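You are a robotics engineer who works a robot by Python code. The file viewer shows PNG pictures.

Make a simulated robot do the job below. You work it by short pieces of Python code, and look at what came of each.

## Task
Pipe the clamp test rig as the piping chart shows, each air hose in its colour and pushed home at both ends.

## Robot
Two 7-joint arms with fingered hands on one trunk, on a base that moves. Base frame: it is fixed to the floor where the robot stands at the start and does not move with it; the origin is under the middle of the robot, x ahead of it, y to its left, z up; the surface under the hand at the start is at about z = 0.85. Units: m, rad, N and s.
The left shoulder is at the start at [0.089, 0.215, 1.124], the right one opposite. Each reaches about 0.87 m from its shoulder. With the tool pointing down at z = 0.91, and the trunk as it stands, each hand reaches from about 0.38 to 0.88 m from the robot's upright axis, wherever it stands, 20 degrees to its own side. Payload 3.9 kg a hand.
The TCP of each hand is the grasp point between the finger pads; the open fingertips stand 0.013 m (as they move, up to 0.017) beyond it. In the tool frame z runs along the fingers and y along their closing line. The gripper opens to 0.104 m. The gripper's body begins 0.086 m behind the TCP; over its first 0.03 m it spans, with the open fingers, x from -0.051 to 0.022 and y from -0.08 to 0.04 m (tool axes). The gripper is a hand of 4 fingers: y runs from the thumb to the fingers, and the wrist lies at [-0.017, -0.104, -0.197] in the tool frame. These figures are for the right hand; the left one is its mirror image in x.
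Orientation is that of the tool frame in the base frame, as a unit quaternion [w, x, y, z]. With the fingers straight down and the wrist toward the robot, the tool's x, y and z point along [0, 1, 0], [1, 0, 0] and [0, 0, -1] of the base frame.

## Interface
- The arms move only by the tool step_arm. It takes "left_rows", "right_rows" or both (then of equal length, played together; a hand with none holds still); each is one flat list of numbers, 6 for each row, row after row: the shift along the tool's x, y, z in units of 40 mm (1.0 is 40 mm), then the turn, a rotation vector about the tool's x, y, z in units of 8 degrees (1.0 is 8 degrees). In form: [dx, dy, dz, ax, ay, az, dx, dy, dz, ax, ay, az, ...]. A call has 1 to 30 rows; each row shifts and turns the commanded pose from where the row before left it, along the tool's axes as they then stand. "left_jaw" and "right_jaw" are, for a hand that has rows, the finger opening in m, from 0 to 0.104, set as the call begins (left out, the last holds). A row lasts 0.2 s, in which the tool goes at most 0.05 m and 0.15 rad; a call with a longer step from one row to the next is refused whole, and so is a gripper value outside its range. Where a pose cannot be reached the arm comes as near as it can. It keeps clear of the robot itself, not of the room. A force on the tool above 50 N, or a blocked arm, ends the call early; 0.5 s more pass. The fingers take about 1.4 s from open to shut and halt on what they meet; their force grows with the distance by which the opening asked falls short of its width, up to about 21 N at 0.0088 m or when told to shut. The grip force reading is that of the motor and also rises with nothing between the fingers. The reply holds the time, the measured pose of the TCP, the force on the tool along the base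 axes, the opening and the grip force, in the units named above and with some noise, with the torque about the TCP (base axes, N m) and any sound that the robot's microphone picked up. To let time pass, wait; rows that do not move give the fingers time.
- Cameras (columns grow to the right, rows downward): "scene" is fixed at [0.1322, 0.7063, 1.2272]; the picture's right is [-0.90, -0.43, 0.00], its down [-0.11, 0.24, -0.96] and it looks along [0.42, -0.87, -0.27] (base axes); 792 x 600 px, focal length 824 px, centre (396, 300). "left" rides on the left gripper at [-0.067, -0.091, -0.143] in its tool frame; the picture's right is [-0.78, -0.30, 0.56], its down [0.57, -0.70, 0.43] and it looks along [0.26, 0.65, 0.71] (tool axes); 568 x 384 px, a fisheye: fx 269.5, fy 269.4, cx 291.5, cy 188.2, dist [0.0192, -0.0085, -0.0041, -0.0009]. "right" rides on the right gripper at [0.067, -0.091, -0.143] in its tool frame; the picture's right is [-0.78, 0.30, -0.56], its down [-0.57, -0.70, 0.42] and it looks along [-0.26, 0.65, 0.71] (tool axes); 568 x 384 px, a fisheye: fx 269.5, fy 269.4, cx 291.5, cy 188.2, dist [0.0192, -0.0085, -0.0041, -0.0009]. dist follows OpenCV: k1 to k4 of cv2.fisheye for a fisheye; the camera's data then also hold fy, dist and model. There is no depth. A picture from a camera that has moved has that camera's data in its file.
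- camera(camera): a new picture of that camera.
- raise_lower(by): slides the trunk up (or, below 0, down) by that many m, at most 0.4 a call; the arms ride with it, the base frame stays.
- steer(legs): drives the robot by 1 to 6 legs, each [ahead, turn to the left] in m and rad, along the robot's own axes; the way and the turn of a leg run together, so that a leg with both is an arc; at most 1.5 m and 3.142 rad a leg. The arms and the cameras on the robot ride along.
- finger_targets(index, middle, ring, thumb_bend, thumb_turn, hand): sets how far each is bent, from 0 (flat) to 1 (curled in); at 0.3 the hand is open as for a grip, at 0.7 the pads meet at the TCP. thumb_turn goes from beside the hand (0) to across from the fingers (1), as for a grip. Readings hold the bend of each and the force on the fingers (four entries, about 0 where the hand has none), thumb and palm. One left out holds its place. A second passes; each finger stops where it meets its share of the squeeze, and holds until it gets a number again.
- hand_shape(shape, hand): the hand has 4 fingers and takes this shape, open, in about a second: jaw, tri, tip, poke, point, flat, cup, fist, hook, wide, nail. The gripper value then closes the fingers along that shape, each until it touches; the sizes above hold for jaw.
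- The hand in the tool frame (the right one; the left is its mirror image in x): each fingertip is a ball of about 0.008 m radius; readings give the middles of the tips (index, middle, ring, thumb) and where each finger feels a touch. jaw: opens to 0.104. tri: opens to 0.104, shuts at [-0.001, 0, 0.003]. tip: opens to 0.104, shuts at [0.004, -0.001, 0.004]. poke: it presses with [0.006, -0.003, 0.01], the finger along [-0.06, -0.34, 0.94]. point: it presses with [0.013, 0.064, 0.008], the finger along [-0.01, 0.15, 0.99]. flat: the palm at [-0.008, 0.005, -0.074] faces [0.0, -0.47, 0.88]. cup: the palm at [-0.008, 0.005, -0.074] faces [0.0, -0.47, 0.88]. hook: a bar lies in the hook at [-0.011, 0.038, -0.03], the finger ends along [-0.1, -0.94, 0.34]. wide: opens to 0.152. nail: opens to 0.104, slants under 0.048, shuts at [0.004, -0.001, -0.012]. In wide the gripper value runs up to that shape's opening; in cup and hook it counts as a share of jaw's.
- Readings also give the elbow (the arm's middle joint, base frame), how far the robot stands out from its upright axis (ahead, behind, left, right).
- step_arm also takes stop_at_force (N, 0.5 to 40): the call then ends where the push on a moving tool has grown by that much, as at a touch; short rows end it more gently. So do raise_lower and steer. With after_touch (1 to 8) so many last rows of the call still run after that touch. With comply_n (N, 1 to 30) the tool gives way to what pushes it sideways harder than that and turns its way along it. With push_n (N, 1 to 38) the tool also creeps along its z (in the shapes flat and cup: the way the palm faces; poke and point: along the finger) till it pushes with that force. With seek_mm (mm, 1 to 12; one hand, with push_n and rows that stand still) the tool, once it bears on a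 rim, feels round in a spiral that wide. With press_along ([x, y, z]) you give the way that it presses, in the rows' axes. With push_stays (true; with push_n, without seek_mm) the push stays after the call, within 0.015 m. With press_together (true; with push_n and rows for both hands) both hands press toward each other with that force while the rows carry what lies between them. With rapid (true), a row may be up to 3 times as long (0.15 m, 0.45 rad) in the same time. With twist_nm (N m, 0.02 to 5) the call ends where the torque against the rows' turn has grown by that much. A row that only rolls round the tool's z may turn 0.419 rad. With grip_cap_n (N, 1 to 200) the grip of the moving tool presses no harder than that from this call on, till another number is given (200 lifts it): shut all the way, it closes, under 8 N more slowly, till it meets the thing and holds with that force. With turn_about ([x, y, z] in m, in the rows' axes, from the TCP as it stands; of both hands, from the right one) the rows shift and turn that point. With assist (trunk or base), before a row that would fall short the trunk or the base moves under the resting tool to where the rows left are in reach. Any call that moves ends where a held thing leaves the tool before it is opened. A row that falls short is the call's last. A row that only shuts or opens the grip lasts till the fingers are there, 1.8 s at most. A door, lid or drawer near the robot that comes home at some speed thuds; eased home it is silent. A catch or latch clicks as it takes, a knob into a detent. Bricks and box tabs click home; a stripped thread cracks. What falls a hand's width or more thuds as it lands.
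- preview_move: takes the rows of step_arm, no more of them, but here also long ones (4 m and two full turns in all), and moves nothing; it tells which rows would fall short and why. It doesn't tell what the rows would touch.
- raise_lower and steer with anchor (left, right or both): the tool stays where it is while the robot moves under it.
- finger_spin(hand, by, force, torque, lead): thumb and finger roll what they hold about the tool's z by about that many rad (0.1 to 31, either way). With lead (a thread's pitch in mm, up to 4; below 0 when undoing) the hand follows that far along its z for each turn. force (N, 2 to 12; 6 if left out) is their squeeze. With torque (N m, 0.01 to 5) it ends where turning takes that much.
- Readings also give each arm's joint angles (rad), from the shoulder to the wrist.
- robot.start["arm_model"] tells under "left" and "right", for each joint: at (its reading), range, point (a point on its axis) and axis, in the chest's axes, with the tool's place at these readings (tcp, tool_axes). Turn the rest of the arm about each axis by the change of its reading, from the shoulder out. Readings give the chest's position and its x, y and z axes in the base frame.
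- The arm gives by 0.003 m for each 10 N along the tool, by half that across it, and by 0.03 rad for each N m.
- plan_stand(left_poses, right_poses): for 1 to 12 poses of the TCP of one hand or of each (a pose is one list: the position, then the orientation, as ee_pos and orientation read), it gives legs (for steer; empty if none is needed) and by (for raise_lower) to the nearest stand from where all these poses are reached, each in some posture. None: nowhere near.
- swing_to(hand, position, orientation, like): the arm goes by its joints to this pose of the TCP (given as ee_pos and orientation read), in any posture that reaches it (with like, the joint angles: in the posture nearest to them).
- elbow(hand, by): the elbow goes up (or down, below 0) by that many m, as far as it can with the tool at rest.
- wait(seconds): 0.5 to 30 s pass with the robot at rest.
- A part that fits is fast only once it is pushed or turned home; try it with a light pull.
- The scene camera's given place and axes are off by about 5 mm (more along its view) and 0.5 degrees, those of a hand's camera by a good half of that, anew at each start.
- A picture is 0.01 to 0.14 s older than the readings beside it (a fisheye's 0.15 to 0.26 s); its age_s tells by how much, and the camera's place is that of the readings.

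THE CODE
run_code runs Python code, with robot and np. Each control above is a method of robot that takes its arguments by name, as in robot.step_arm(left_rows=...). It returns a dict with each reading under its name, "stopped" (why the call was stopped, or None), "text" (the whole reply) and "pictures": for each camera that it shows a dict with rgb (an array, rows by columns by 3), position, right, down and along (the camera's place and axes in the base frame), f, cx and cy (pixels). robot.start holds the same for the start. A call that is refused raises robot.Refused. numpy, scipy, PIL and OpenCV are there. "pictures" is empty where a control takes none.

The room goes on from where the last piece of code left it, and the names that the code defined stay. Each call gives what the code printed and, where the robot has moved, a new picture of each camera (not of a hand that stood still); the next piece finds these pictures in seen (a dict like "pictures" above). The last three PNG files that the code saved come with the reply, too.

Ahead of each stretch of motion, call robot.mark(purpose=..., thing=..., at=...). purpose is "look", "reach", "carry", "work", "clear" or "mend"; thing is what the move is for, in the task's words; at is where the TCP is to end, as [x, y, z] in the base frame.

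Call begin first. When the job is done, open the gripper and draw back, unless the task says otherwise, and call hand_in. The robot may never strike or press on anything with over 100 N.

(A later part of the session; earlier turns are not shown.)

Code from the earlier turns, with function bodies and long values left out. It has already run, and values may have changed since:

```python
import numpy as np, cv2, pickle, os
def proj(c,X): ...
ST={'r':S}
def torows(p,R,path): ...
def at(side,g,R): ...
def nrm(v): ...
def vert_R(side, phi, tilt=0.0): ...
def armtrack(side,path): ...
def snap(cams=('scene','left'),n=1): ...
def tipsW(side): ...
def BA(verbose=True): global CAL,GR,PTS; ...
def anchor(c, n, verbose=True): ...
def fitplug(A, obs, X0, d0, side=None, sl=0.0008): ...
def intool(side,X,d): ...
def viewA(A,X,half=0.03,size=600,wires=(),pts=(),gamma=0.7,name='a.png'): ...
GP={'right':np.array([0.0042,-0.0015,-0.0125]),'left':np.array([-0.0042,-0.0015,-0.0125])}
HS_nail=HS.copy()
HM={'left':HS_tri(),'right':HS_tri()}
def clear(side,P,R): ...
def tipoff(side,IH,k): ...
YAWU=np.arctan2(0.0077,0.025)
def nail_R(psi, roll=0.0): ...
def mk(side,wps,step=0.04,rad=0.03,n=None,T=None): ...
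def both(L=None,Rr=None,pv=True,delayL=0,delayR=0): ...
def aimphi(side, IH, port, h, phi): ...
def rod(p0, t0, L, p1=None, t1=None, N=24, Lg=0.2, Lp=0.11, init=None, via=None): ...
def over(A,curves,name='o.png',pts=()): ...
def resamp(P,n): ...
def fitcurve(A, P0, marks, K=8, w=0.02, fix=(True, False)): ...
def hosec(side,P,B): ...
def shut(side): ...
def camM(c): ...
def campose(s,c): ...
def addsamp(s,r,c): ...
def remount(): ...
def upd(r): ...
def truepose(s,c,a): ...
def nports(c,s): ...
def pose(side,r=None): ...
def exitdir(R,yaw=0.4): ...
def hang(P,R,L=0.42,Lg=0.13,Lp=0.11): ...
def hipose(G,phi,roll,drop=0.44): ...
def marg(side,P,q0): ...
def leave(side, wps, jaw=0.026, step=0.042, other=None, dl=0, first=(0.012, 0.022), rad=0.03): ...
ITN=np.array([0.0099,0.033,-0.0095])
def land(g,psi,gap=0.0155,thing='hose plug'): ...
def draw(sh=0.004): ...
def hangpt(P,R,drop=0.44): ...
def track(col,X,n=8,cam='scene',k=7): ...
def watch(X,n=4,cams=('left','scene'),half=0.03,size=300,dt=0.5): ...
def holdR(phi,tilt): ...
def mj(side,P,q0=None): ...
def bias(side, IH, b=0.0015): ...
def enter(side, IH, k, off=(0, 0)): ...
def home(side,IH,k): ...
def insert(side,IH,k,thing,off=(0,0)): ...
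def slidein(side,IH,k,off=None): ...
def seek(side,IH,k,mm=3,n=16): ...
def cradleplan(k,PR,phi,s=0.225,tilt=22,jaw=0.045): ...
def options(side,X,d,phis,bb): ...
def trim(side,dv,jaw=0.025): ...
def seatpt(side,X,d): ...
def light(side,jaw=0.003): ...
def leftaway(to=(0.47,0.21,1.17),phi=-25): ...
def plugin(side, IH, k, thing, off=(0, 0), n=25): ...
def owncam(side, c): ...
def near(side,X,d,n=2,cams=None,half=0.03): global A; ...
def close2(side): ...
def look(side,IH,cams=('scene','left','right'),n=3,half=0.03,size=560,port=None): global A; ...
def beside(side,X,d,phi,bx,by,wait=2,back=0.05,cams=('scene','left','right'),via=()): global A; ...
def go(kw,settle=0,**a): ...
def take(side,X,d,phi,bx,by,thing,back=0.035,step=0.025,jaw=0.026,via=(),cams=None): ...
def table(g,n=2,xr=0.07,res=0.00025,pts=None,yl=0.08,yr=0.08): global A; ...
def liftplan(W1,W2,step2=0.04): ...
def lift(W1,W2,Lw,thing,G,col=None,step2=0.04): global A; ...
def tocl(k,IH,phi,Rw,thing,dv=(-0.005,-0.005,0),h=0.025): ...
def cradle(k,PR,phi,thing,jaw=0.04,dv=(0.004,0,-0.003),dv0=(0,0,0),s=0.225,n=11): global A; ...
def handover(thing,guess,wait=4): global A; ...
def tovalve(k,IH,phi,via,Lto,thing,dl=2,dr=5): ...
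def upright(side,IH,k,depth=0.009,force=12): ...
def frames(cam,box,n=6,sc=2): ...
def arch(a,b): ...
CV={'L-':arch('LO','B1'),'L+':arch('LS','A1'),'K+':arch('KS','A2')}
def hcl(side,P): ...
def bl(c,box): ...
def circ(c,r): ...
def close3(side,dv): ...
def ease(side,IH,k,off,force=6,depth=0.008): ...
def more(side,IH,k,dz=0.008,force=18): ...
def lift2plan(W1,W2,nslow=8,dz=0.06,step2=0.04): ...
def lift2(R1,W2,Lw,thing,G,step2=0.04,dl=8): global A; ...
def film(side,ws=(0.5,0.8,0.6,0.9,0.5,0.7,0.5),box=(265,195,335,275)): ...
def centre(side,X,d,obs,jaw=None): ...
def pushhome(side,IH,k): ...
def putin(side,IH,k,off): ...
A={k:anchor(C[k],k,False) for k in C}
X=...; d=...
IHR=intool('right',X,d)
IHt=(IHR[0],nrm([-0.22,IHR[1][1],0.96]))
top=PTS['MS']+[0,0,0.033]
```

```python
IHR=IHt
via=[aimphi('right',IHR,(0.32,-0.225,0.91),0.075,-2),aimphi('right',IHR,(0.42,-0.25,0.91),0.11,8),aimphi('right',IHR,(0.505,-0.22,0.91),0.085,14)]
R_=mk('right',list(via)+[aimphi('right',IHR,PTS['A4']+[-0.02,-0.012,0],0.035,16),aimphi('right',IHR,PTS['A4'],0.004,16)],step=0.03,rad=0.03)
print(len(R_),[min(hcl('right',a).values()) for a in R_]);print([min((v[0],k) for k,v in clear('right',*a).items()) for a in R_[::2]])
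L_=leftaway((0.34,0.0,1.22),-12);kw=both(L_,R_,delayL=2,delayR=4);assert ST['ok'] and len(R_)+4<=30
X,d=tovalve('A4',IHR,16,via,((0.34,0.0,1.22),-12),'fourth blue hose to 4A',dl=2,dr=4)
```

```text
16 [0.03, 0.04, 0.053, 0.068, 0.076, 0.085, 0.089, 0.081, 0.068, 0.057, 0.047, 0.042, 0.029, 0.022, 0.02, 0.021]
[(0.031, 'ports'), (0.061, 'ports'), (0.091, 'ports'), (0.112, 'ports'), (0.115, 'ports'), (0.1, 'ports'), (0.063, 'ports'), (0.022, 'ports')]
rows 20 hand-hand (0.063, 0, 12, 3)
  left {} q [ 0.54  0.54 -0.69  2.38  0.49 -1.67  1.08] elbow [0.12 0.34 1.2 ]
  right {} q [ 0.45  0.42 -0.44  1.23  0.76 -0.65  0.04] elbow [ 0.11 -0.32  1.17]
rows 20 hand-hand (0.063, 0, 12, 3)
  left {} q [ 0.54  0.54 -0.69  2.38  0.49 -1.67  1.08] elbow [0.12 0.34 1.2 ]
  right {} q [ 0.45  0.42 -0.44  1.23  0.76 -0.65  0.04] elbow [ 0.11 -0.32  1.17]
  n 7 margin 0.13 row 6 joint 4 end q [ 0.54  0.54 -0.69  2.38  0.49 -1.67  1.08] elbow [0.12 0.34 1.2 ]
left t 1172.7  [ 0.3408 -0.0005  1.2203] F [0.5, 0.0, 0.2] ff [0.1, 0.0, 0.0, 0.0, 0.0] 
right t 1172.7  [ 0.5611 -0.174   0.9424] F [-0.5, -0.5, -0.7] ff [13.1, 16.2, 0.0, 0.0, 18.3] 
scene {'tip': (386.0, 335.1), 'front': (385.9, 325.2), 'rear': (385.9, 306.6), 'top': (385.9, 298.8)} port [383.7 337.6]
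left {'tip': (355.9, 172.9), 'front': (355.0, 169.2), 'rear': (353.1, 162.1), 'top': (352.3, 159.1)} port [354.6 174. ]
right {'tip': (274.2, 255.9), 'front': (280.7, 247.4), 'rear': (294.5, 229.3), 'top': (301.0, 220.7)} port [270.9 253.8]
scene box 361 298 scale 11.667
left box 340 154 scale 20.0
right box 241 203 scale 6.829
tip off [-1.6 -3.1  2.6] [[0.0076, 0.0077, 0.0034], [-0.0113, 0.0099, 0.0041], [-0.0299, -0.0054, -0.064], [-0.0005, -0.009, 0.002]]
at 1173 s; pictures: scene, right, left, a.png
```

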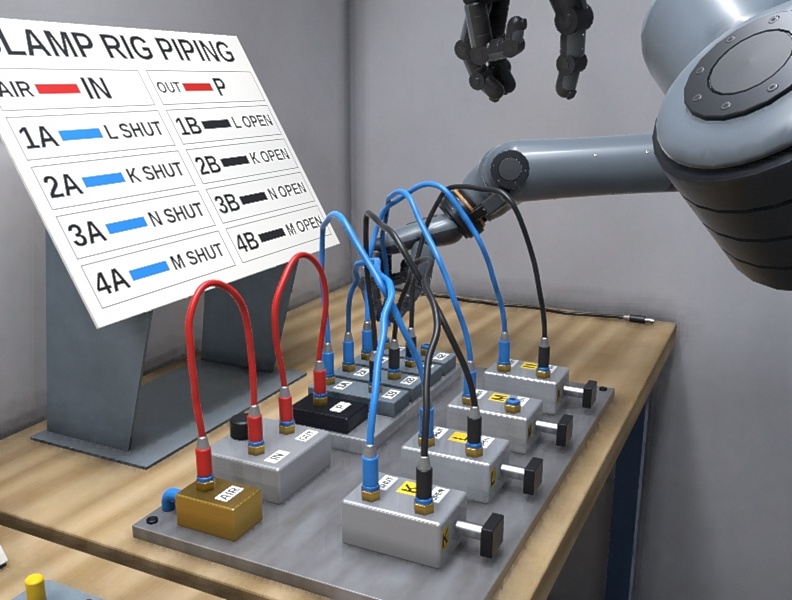

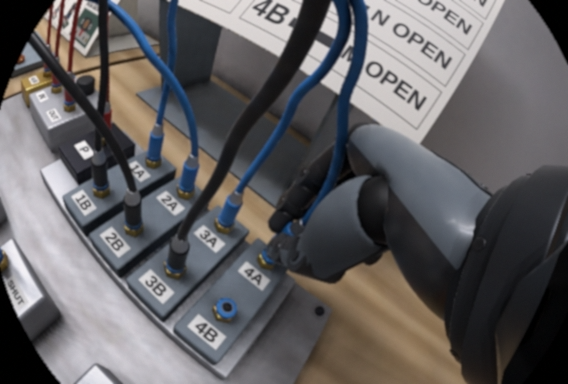

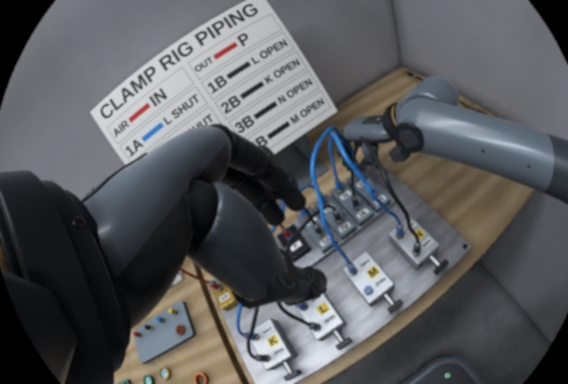

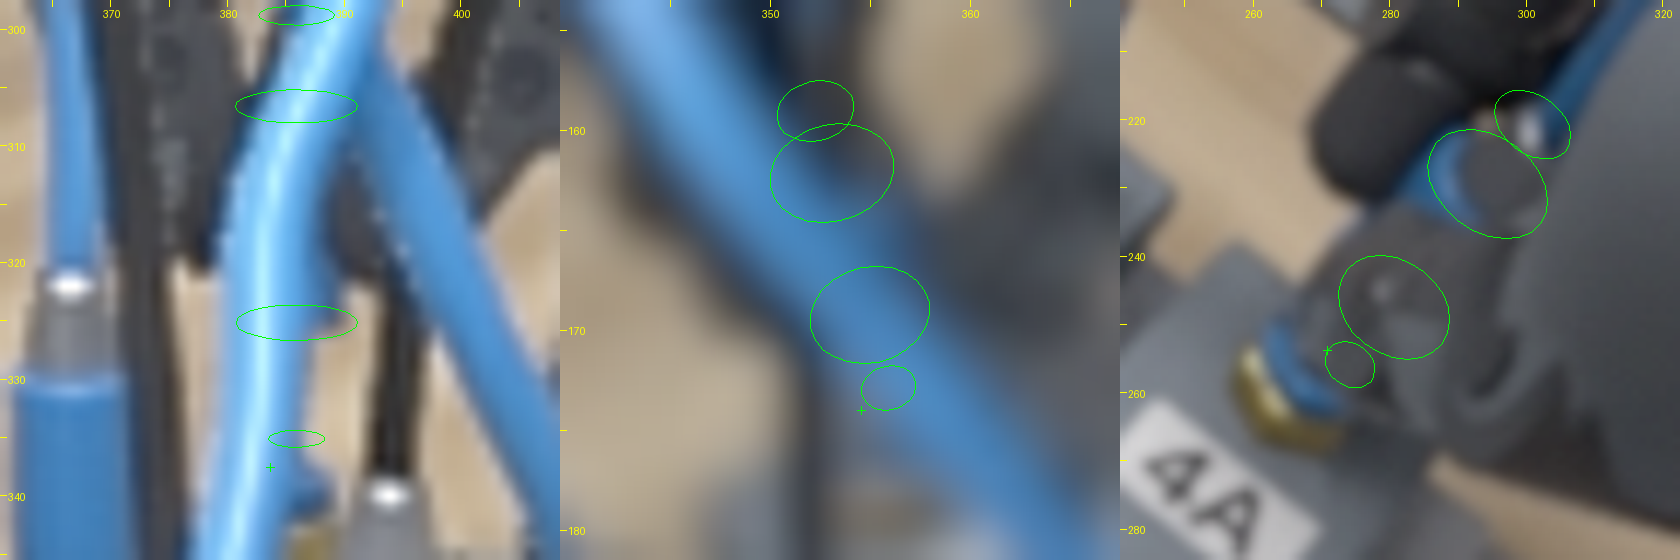

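```python
C=snap(('scene','left','right'),10);A={k:anchor(C[k],k,False) for k in C}
print(tipoff('right',IHR,'A4')*1000, pose('right')[0], ST['r']['right_ee_pos'])
viewA({k:A[k] for k in ('scene','right')},PTS['A4']+[0,0,0.016],0.03,800,gamma=0.6)
for k in ('A1','A2','A3','B1','B2','B3','B4','A4'): print(k,np.round(proj(A['right'],PTS[k])[0],1),np.round(proj(A['scene'],PTS[k])[0],1))
```

```text
[-1.5761 -3.0992  2.6148] [ 0.5614 -0.1741  0.942 ] [0.5611, -0.174, 0.9424]
scene box 359 301 scale 16.667
right box 238 203 scale 10.0
A1 [153.2 153.1] [327.9 371.8]
A2 [186.4 183.3] [348.1 359.5]
A3 [226.1 217.6] [366.6 348.1]
B1 [ 99.6 181.1] [374.7 380.2]
B2 [132.3 218.7] [393.4 367.1]
B3 [174.9 261.8] [410.5 355.2]
B4 [226.4 306.8] [426.3 344.1]
A4 [270.9 253.8] [383.7 337.6]
at 1173 s; pictures: a.png
```

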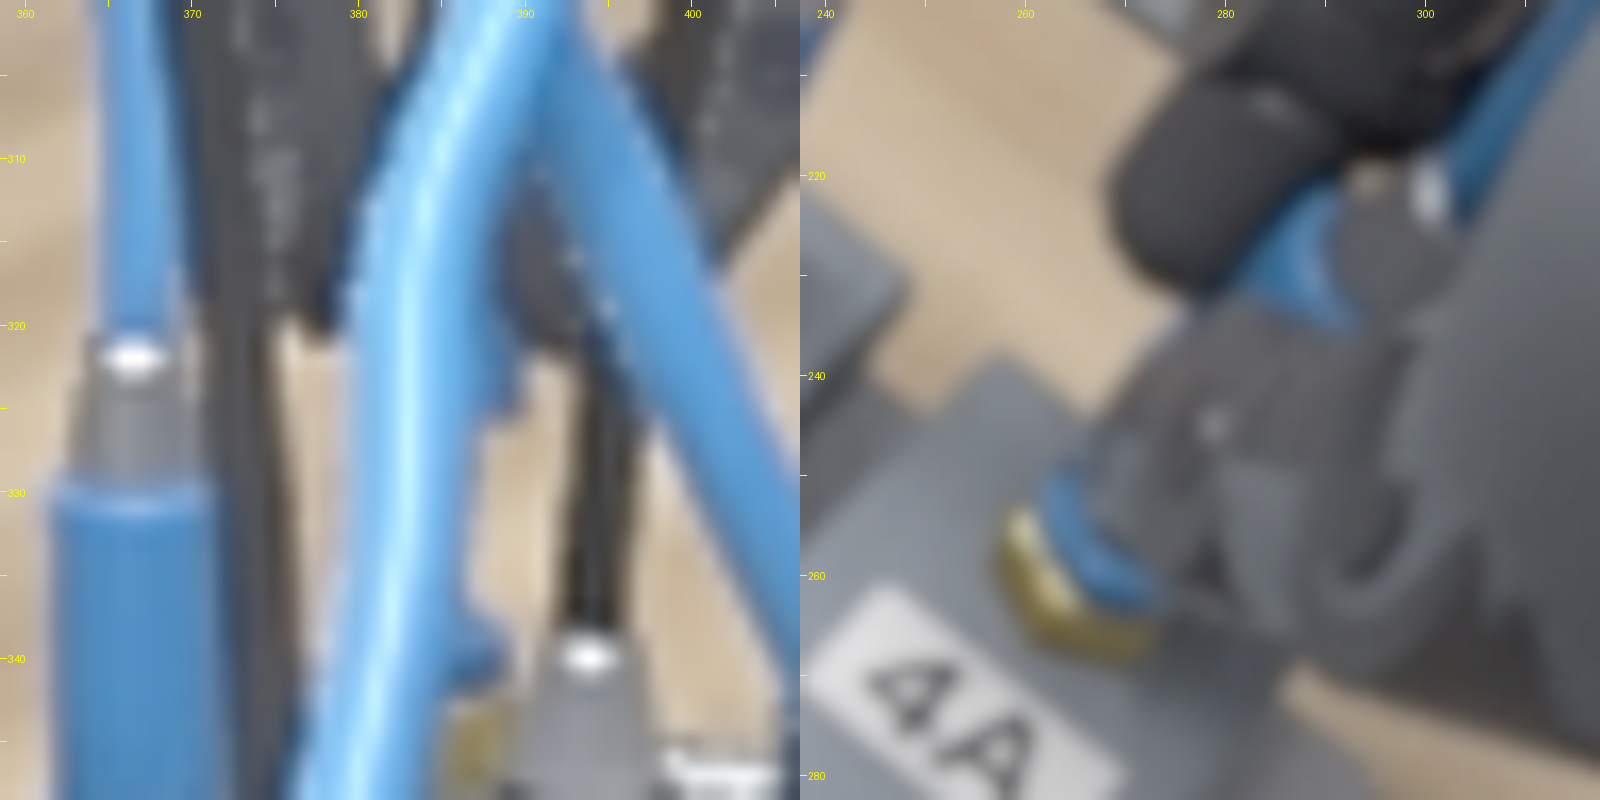

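View /workdir/runs/start0/a.png

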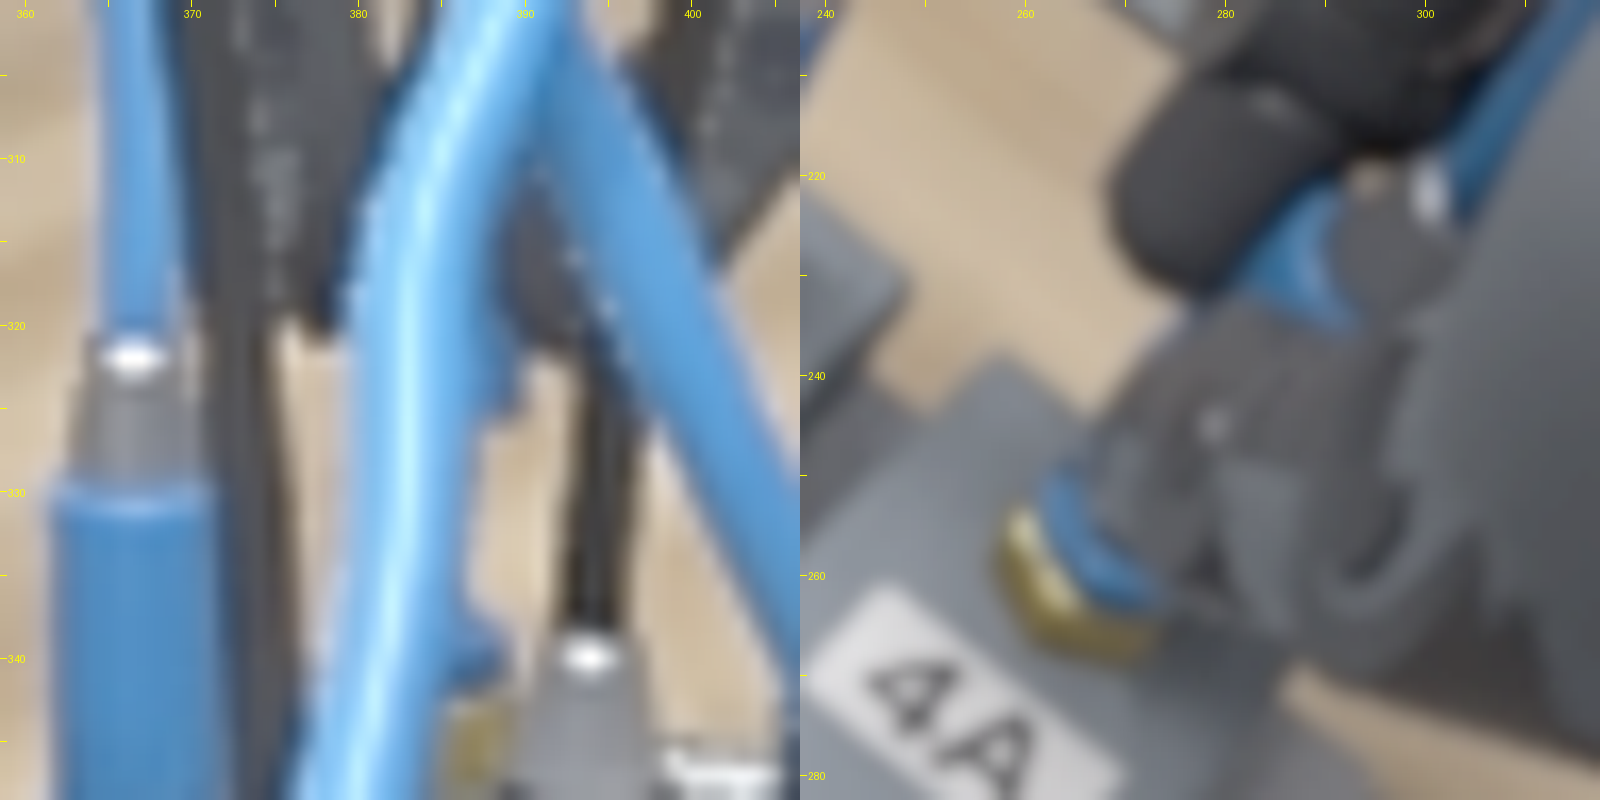

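```python
Xf,df=fitplug(A,[('scene','tip',(384.8,335),.8),('scene','front',(385.2,324.5),.5),('right','rear',(295.3,228),.7),('right','top',(303.3,221),.7)],X,d,side='right',sl=0.002)
print((Xf+df*0.025-PTS['A4'])*1000)
cv=rod(PTS['MS']+[0,0,0.033],[0,0,1],0.42,PTS['A4']+[0,0,0.05],[0,0,-1],Lg=0.13)
CV['M+']=fitcurve(A,cv,{'scene':np.array([(466,340),(452,290),(437,245),(420,205),(403,190),(388,200)]),'left':np.array([(345,258),(330,230),(318,190),(314,160),(320,138),(330,130)]),'right':np.array([(330,190),(341,150),(345,100),(358,50),(358,10)])},fix=(True,True))[0]
over(A,[CV['M+'],CV['N+'],CV['N-']],name='o2.png')
def los(Pl,T):
    c=Pl[0]+Pl[1]@[-0.067,-0.091,-0.143];u=nrm(T-c);L=np.linalg.norm(T-c);o={}
    for k,cv in CV.items():
        Q=resamp(cv,100)[0]-c;s=Q@u;m=(s>0.02)&(s<L-0.05);e=np.linalg.norm(Q-s[:,None]*u,axis=1)
        if m.any(): o[k]=round(float(((e-0.003)/s*L)[m].min()),3)
    v=Pl[1].T@u;cr=np.array([-0.78,-0.30,0.56]);cd=np.array([0.57,-0.70,0.43]);ca=np.array([0.26,0.65,0.71]);th=np.arccos(v@ca/np.linalg.norm(ca));a=nrm([v@cr,v@cd])
    return np.round(c,3),round(L,3),np.round(np.array([291.5,188.2])+269.5*th*a),{k:v for k,v in o.items() if v<0.04}
T=PTS['A4']+[0,0,0.008]
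print(los(pose('left'),T))
for p,ph,ti in [((0.325,-0.01,1.11),3,22),((0.31,-0.05,1.13),10,22),((0.30,-0.09,1.15),10,22),((0.30,-0.09,1.08),15,22),((0.30,-0.02,1.03),20,25),((0.30,-0.05,1.03),20,25),((0.32,-0.13,1.2),15,15)]:
    Pl=(np.array(p),vert_R('left',np.radians(ph),np.radians(ti)));print(p,los(Pl,T),mj('left',Pl),min(hcl('left',Pl).values()))
```

```text
res [-0.1 -0.2  0.1  0.  -0.2  0.4  0.1 -0.3 -0.5 -0.4 -0.  -0.1 -0.2]
in tool: centre [-1.2  3.1  3. ] dir [-0.094 -0.153  0.984]
centre [ 0.565  -0.1736  0.9394] dir [-0.012  0.13  -0.991] tip [ 0.5647 -0.1703  0.9146]
[-2.2815  1.7624  4.4937]
(array([ 0.246, -0.01 ,  1.377]), np.float64(0.583), array([353., 174.]), {'N+': 0.018, 'N-': 0.0})
(0.325, -0.01, 1.11) (array([ 0.235, -0.023,  1.268]), np.float64(0.505), array([366., 148.]), {'N+': 0.018, 'N-': 0.007}) (0.21, 4) 0.062
(0.31, -0.05, 1.13) (array([ 0.222, -0.074,  1.288]), np.float64(0.515), array([362., 158.]), {'N+': 0.011, 'N-': 0.004}) (0.24, 4) 0.086
(0.3, -0.09, 1.15) (array([ 0.212, -0.114,  1.308]), np.float64(0.53), array([341., 166.]), {'N-': 0.023}) (0.29, 4) 0.079
(0.3, -0.09, 1.08) (array([ 0.214, -0.122,  1.238]), np.float64(0.479), array([351., 140.]), {'N-': 0.03}) (0.43, 6) 0.046
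(0.3, -0.02, 1.03) (array([ 0.215, -0.051,  1.188]), np.float64(0.46), array([402., 121.]), {'N+': 0.005, 'N-': 0.018}) (0.39, 4) 0.065
(0.3, -0.05, 1.03) (array([ 0.215, -0.081,  1.188]), np.float64(0.453), array([385., 122.]), {'N+': 0.007, 'N-': 0.003}) (0.45, 4) 0.074
(0.32, -0.13, 1.2) (array([ 0.239, -0.18 ,  1.355]), np.float64(0.547), array([352., 183.]), {'N-': 0.036, 'M+': 0.039}) (0.03, 6) 0.099
at 1173 s; pictures: none, as the robot has not moved
```

View /workdir/runs/start0/o2.png

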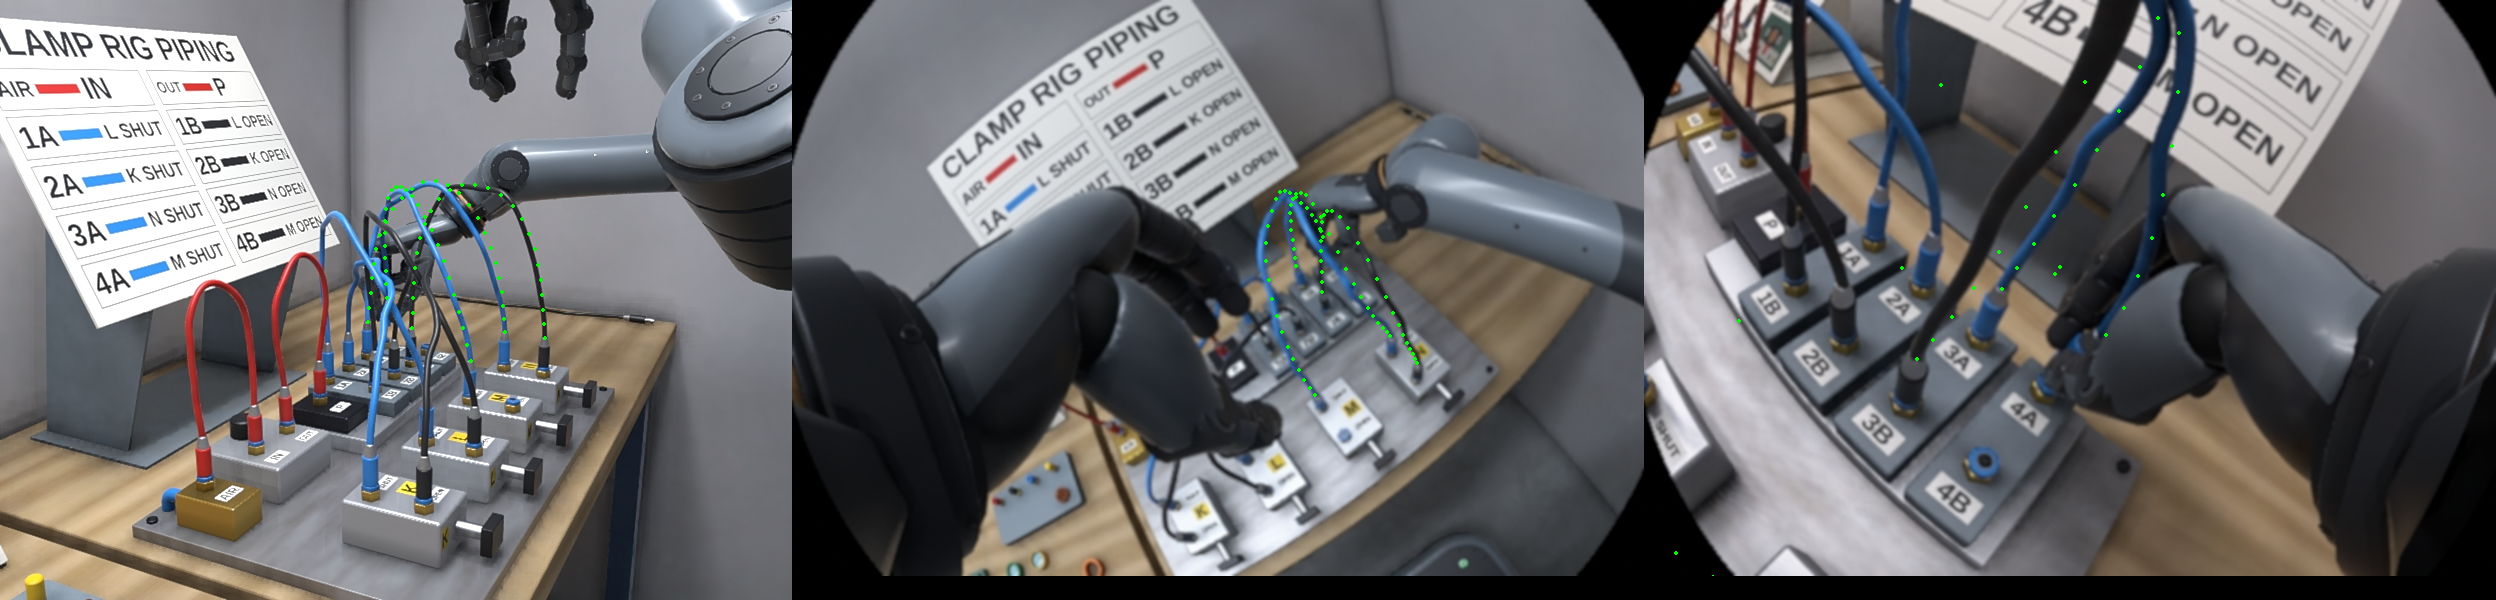

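```python
X,d=Xf,df;IHR=intool('right',X,d)
Pg=aimphi('right',IHR,PTS['A4'],0.003,16);print({k:v for k,v in clear('right',*aimphi('right',IHR,PTS['A4'],-0.014,16)).items() if v[0]<0.02},hcl('right',Pg))
robot.mark(purpose='work',thing='fourth blue hose into 4A',at=[float(v) for v in Pg[0]-[0,0,0.017]])
r=go(both(None,mk('right',[Pg],n=3)),settle=4);print(r['right_fingertips'])
X,d=look('right',IHR,cams=('scene','right'),port='A4',n=8,size=800)
```

```text
{'blocks': (0.013, 12), 'ports': (0.019, 1)} {'L-': 0.131, 'L+': 0.112, 'K+': 0.067, 'K-': 0.092, 'N+': 0.012, 'N-': 0.011, 'M+': -0.006}
rows 3 hand-hand (0.176, 2, 0, 22)
  right {} q [ 0.44  0.37 -0.46  1.24  0.51 -0.69  0.16] elbow [ 0.1  -0.3   1.17]
right t 1174.1  [ 0.5645 -0.1706  0.9425] F [0.1, 0.4, -0.1] ff [13.2, 16.2, 0.0, 0.0, 18.1] 
[[0.0076, 0.0077, 0.0034], [-0.0113, 0.0099, 0.0041], [-0.0299, -0.0054, -0.064], [-0.0005, -0.009, 0.002]]
scene {'tip': (382.5, 333.9), 'front': (382.5, 323.9), 'rear': (382.5, 305.3), 'top': (382.5, 297.5)} port [383.7 337.6]
right {'tip': (269.0, 249.5), 'front': (277.1, 242.1), 'rear': (294.3, 226.3), 'top': (302.4, 218.8)} port [267.  254.4]
scene box 358 296 scale 16.667
right box 238 198 scale 9.756
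tip off [0.9 1.7 5.2] [[0.0076, 0.0077, 0.0034], [-0.0113, 0.0099, 0.0041], [-0.0299, -0.0054, -0.064], [-0.0005, -0.009, 0.002]]
at 1174 s; pictures: scene, right, a.png
```

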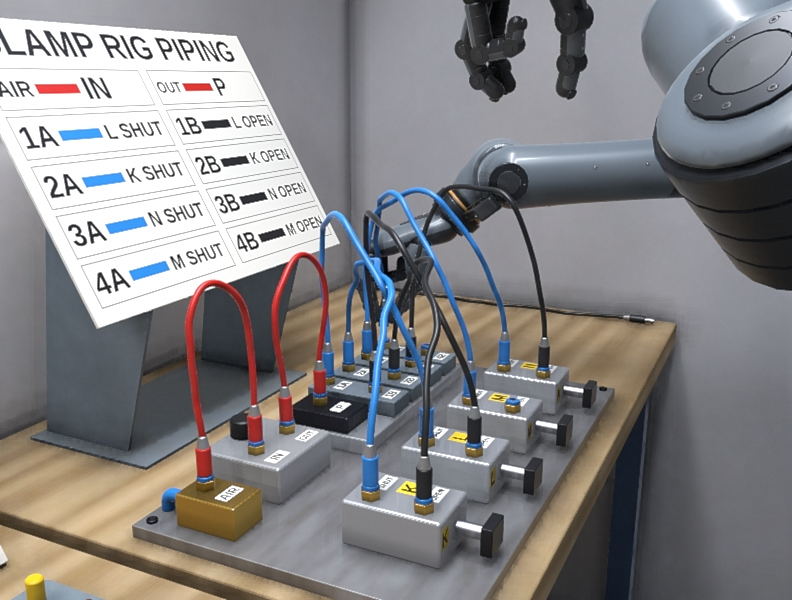

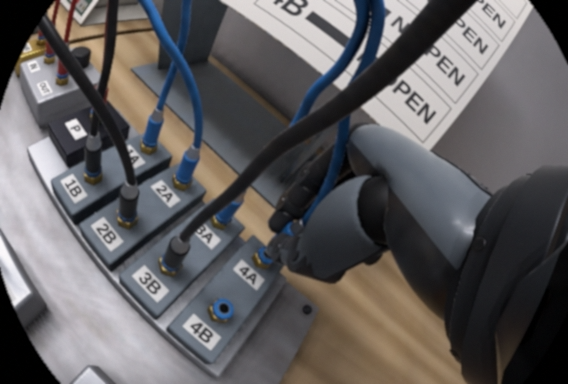

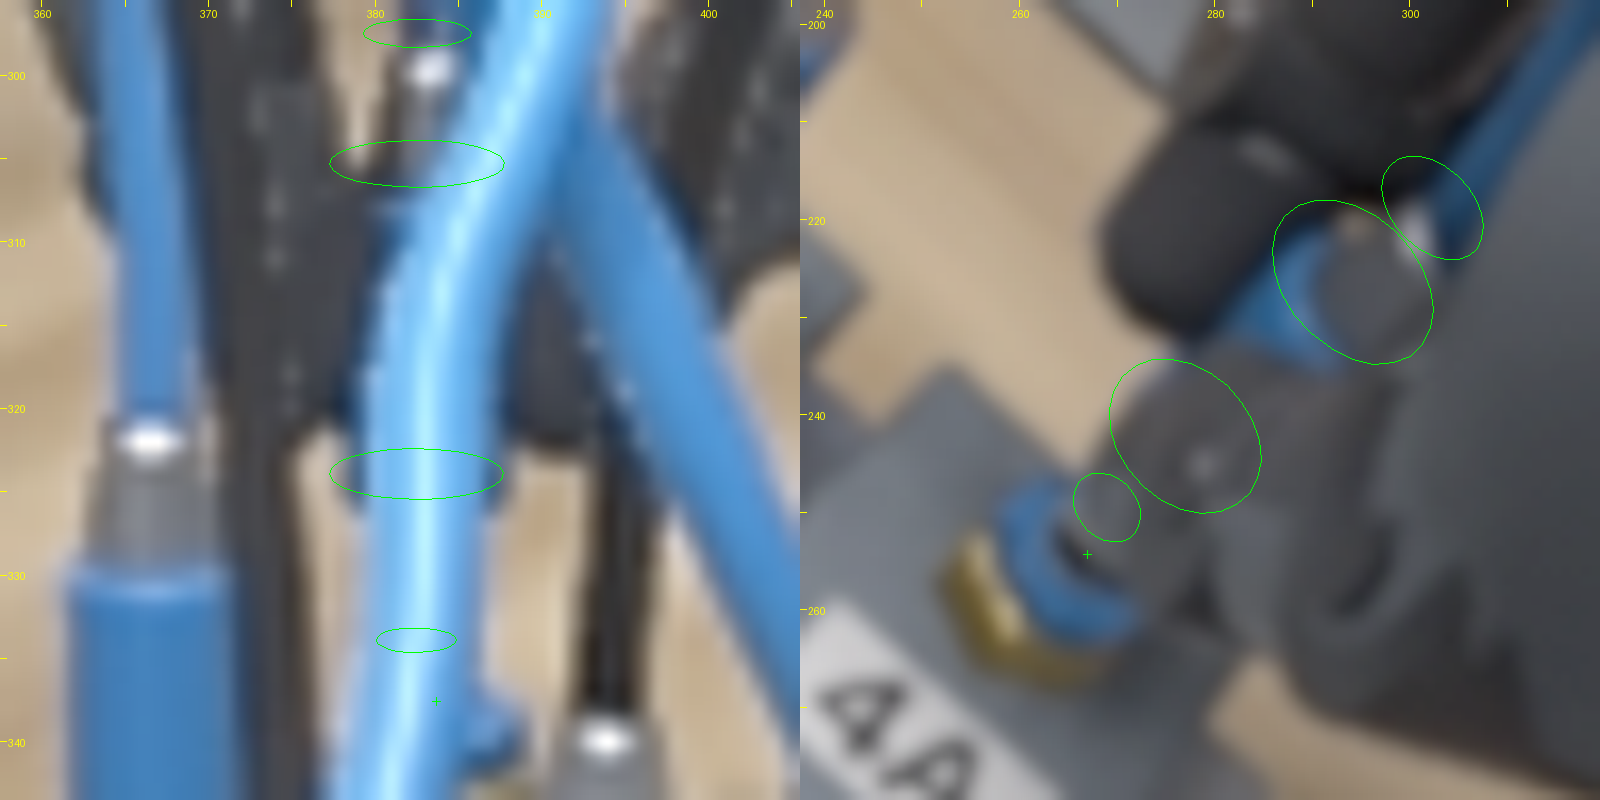

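```python
X,d=fitplug(A,[('scene','top',(383.2,299.0),.5),('scene','front',(383.1,325),.5),('scene','rear',(383.1,307),.7),('right','rear',(295,228),.7),('right','top',(303,220.7),.7),('right','tip',(267.8,251.5),1.5)],X,d,side='right',sl=0.002)
IHR=intool('right',X,d);o=(X+d*0.025-PTS['A4']);print(IHR,o*1000)
assert np.linalg.norm(o[:2])<0.003
h=putin('right',IHR,'A4',o[:2]);print(h)
X,d=look('right',IHR,cams=('scene','right'),port='A4',n=4,size=700)
```

```text
res [-0.9 -1.  -0.   0.1 -0.4 -0.9 -0.8  0.7 -0.2  0.6  0.2 -0.  -0.5  0.1  0.  -0.1 -0. ]
in tool: centre [-2.3  2.5  4.4] dir [-0.069 -0.172  0.983]
centre [ 0.5678 -0.1714  0.9387] dir [-0.024  0.017 -1.   ] tip [ 0.5672 -0.171   0.9137]
(array([-0.0023,  0.0025,  0.0044]), array([-0.0694, -0.1715,  0.9827])) [0.1501 1.1191 3.5468]
ease 1175.4 None [ 0.5 -1.7 -4.2] -4.2 [-1.7, -0.7, 3.9] [13.5, 16.2, 0.0, 0.1, 19.7, 0.1]
None [ -0.4  -0.5 -14.9] [-1.8, -1.2, 16.3] [14.3, 19.4, 0.0, 0.0, 23.6, 0.0] snap
snap
scene {'tip': (384.2, 348.9), 'front': (384.3, 339.0), 'rear': (384.4, 320.7), 'top': (384.5, 312.9)} port [383.7 337.6]
right {'tip': (268.7, 252.9), 'front': (277.3, 245.6), 'rear': (295.4, 230.0), 'top': (303.8, 222.6)} port [278.5 243.6]
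scene box 360 311 scale 14.583
right box 239 202 scale 8.537
tip off [ -0.4  -0.5 -14.9] [[0.008, 0.0091, 0.0026], [-0.0113, 0.0099, 0.0041], [-0.0299, -0.0054, -0.064], [0.0004, -0.0079, 0.0024]]
at 1178 s; pictures: scene, right, left, a.png
```

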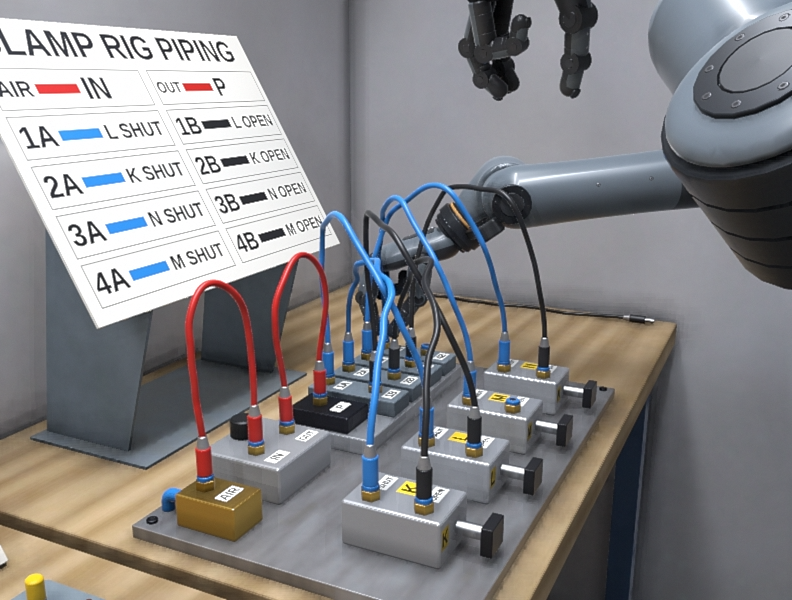

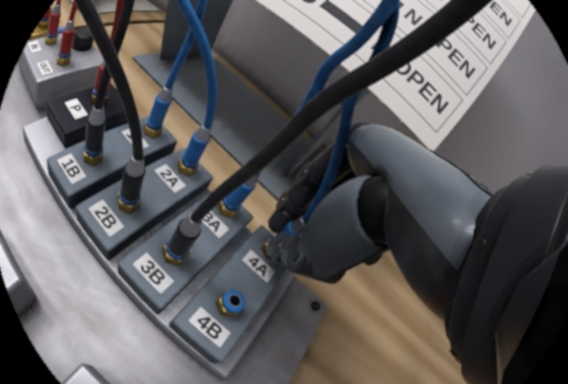

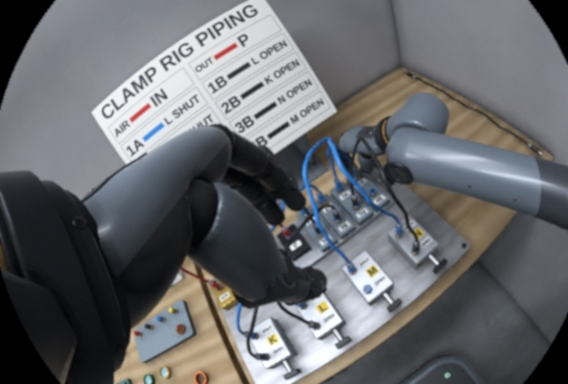

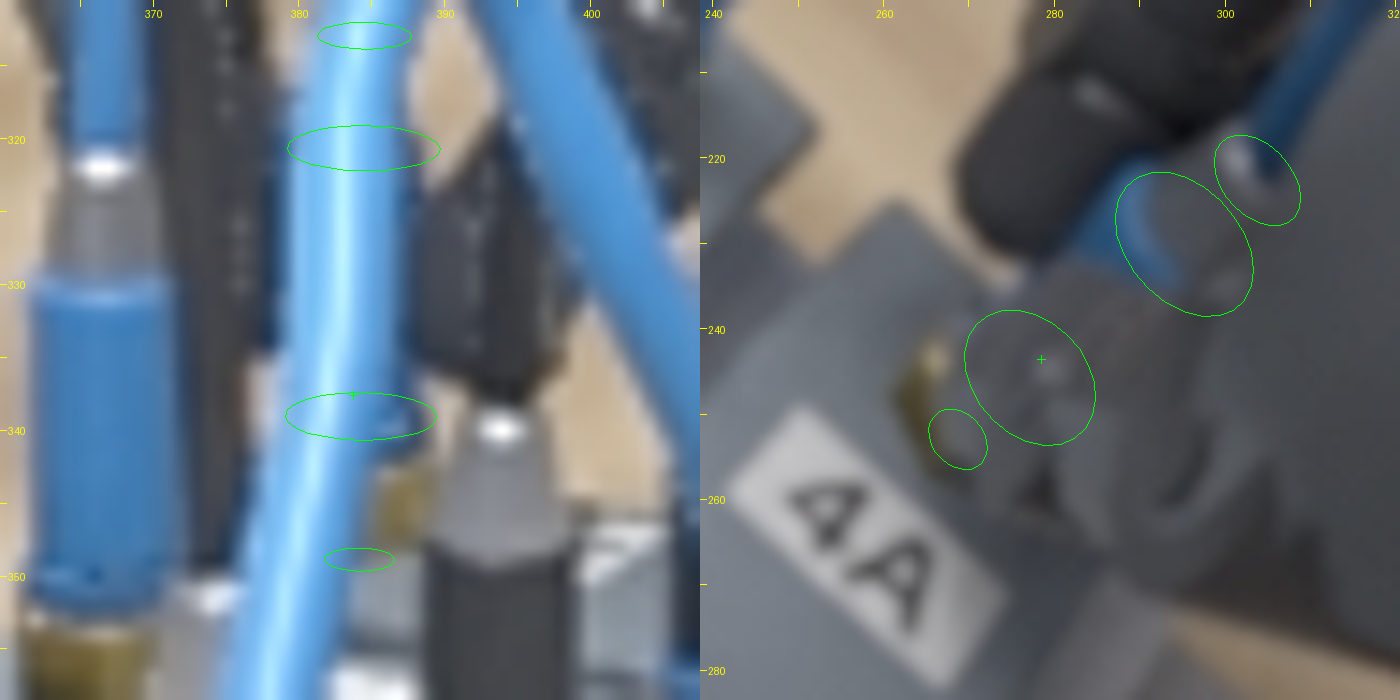

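```python
print(HS_nail)
p,R=pose('right');c=p+R@[0.067,-0.091,-0.143];print('cam',c,'wrist',p+R@[-0.017,-0.104,-0.197])
for k in ('N-','N+','M+'):
    Q=resamp(CV[k],100)[0];j=np.linalg.norm(Q-c,axis=1).argmin();print(k,Q[j],np.linalg.norm(Q[j]-c))
print(GP)
```

```text
[[ 0.008   0.011  -0.012   0.008 ]
 [ 0.009   0.03   -0.018   0.009 ]
 [ 0.01    0.04   -0.043   0.01  ]
 [ 0.012   0.024  -0.088   0.012 ]
 [-0.011   0.034  -0.042   0.01  ]
 [-0.011   0.008  -0.039   0.009 ]
 [-0.011  -0.002  -0.055   0.008 ]
 [-0.011   0.024  -0.09    0.012 ]
 [-0.033   0.028  -0.045   0.01  ]
 [-0.031   0.004  -0.045   0.009 ]
 [-0.03   -0.005  -0.062   0.008 ]
 [-0.038   0.018  -0.088   0.012 ]
 [ 0.     -0.014  -0.013   0.008 ]
 [ 0.     -0.037  -0.021   0.0105]
 [ 0.     -0.045  -0.052   0.015 ]
 [ 0.     -0.05   -0.09    0.024 ]
 [-0.03   -0.01   -0.105   0.022 ]
 [ 0.     -0.01   -0.105   0.022 ]
 [-0.017  -0.045  -0.125   0.035 ]
 [-0.017  -0.072  -0.155   0.04  ]
 [-0.017  -0.104  -0.197   0.047 ]
 [ 0.067  -0.091  -0.143   0.012 ]
 [ 0.072  -0.104  -0.157   0.016 ]]
cam [ 0.4352 -0.1484  1.0524] wrist [ 0.4387 -0.2383  1.0977]
N- [ 0.4263 -0.1357  1.1112] 0.060821319828012865
N+ [ 0.4176 -0.1225  1.0569] 0.03167662709115295
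M+ [ 0.4621 -0.0589  1.084 ] 0.09863048726368522
{'right': array([ 0.0046, -0.0005, -0.0125]), 'left': array([-0.0042, -0.0015, -0.0125])}
at 1178 s; pictures: none, as the robot has not moved
```

```python
print(ITN,YAWU);SKIP={'A4'};p,R=pose('right')
g=np.array([0.3245,-0.592,0.857]);psi=np.radians(176)
hov=at('right',g+[0,0.06,0.055],nail_R(psi));print(hov[0],mj('right',hov))
wps=[(p+[-0.012,-0.07,0.04],R),((0.44,-0.33,0.985),vert_R('right',np.radians(-35))),hov]
kw=leave('right',wps,step=0.038,first=(0.012,0.016));print(ST['ok'])
m=mk('right',[(p+[0,-0.012,0.016],R)]+wps,step=0.038,rad=0.03);print([min(v for k,v in hcl('right',a).items() if k!='M+') for a in m[:8]],[hcl('right',a)['M+'] for a in m[:5]])
tr=armtrack('right',m);print('elbow y',min(a[1][1] for a in tr),'wrist y',min(a[2][1] for a in tr))
print(hov[0]+hov[1]@[0.012,0.059,0.003],hov[0]+hov[1]@[-0.011,0.06,0.003],hov[0]+hov[1]@[0,-0.06,0.001])
```

```text
[ 0.0099  0.033  -0.0095] 0.298779988352247
[ 0.32   -0.5308  0.8995] (0.46, 2)
rows 26 hand-hand (0.185, 10, 0, 22)
  right {'blocks': (0.011, 0, 12)} q [ 0.17  0.25  0.21  1.23 -0.43 -1.55  1.76] elbow [ 0.02 -0.3   1.13]
True
[0.016, 0.032, 0.058, 0.062, 0.06, 0.059, 0.058, 0.059] [-0.009, 0.008, 0.03, 0.05, 0.065]
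elbow y -0.34391666053118797 wrist y -0.4271715544267497
[ 0.31   -0.5902  0.8965] [ 0.2881 -0.5828  0.8965] [ 0.3416 -0.4748  0.8985]
at 1178 s; pictures: scene
```

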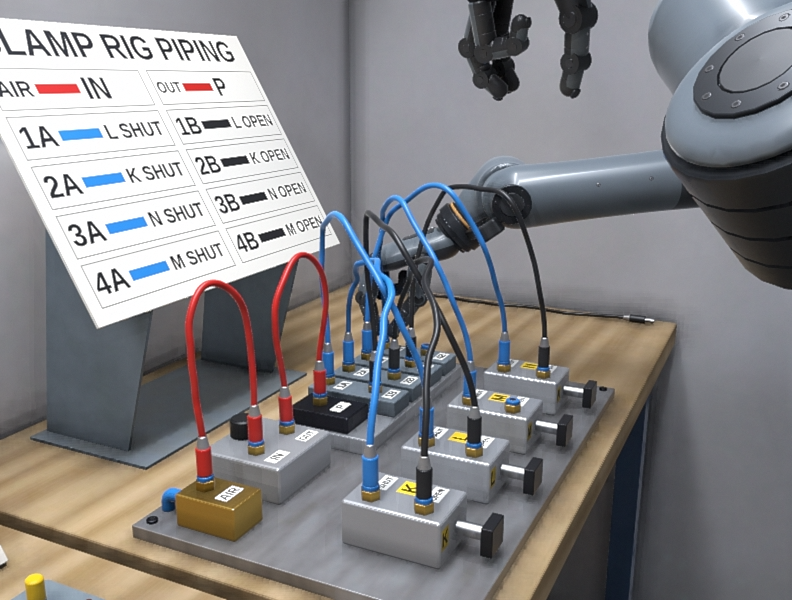

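```python
hov=at('right',g+[0.012,0.058,0.05],nail_R(psi))
wps=[(p+[-0.012,-0.07,0.04],R),((0.44,-0.33,0.985),vert_R('right',np.radians(-35))),hov]
kw=leave('right',wps,step=0.038,first=(0.012,0.016));assert ST['ok']
robot.mark(purpose='reach',thing='black hose for 4B to M OPEN',at=[float(v) for v in hov[0]])
r=go(kw,right_jaw=0.026);print(r['stopped'],r.get('heard'),r['right_force'])
r=upd(robot.hand_shape(shape='nail',hand='right'));HM['right']=HS_nail;print(r['right_fingertips'],r['right_force'])
SKIP=set()
table(g,pts=[g,tipsW('right')[0]],yl=0.08,yr=0.06,n=4)
```

```text
rows 26 hand-hand (0.185, 10, 0, 22)
  right {'blocks': (0.011, 0, 12)} q [ 0.21  0.26  0.2   1.15 -0.42 -1.53  1.78] elbow [ 0.04 -0.3   1.14]
right t 1183.5  [ 0.3339 -0.5337  0.8953] F [-0.4, 0.5, 0.6] ff [0.0, 0.0, 0.0, 0.0, 0.0] 
None None [-0.4, 0.5, 0.6]
[[0.0125, 0.0585, 0.0037], [-0.011, -0.0038, -0.0443], [-0.0299, -0.0075, -0.0541], [-0.0003, -0.0602, 0.0007]] [0.8, -0.4, -0.4]
at 1184 s; pictures: scene, right, left, a.png
```

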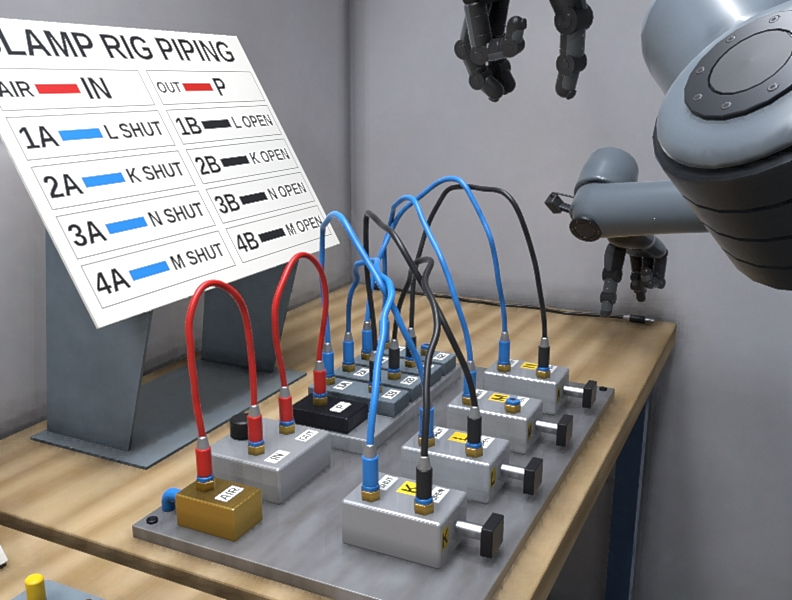

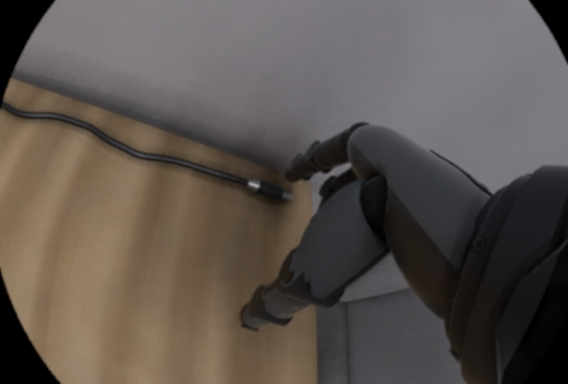

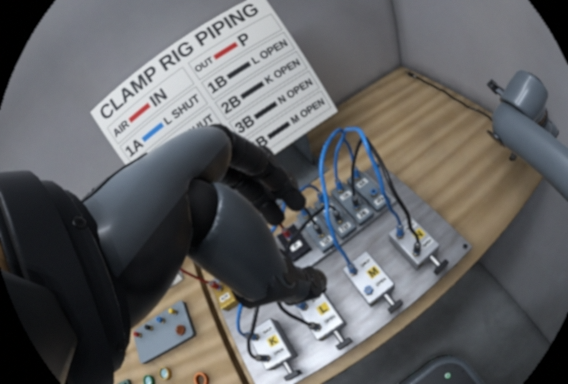

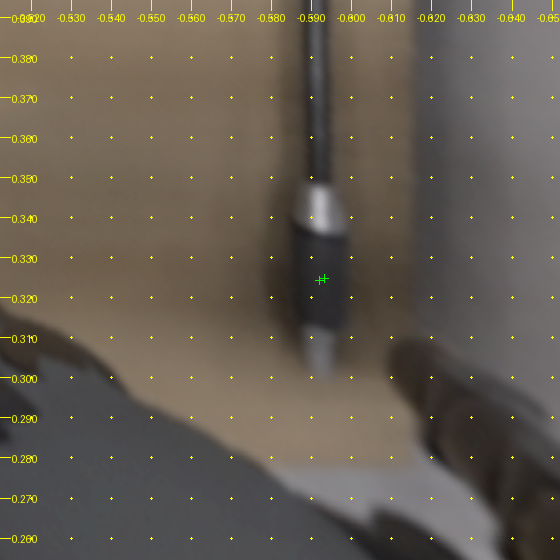

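```python
p,R=pose('right');ti=tipsW('right')[0];print(ti)
def tp(q): return (p+np.array(q)-ti,R)
path=[tp((0.3255,-0.601,0.887)),tp((0.326,-0.6068,0.879)),tp((0.326,-0.607,0.871)),tp((0.326,-0.607,0.8645)),tp((0.326,-0.6065,0.8615)),
      tp((0.326,-0.602,0.8612)),tp((0.3262,-0.595,0.8612)),tp((0.3266,-0.587,0.8612)),tp((0.327,-0.580,0.8612)),tp((0.327,-0.577,0.8612))]
robot.mark(purpose='reach',thing='last black hose, near plug',at=[float(v) for v in path[-1][0]])
r=upd(robot.step_arm(right_rows=torows(p,R,path),stop_at_force=5));print(r['stopped'],r['right_force'],r['right_finger forces'],tipsW('right')[[0,3]])
table(np.array([0.3245,-0.57,0.857]),pts=tipsW('right')[[0,3]],yl=0.08,yr=0.06,n=3)
```

```text
[ 0.3249 -0.5932  0.891 ]
None [0.7, 0.1, 0.1] [0.1, 0.0, 0.0, 0.0, 0.0, 0.0] [[ 0.3257 -0.5758  0.8609]
 [ 0.356  -0.4603  0.8636]]
at 1188 s; pictures: scene, right, a.png
```

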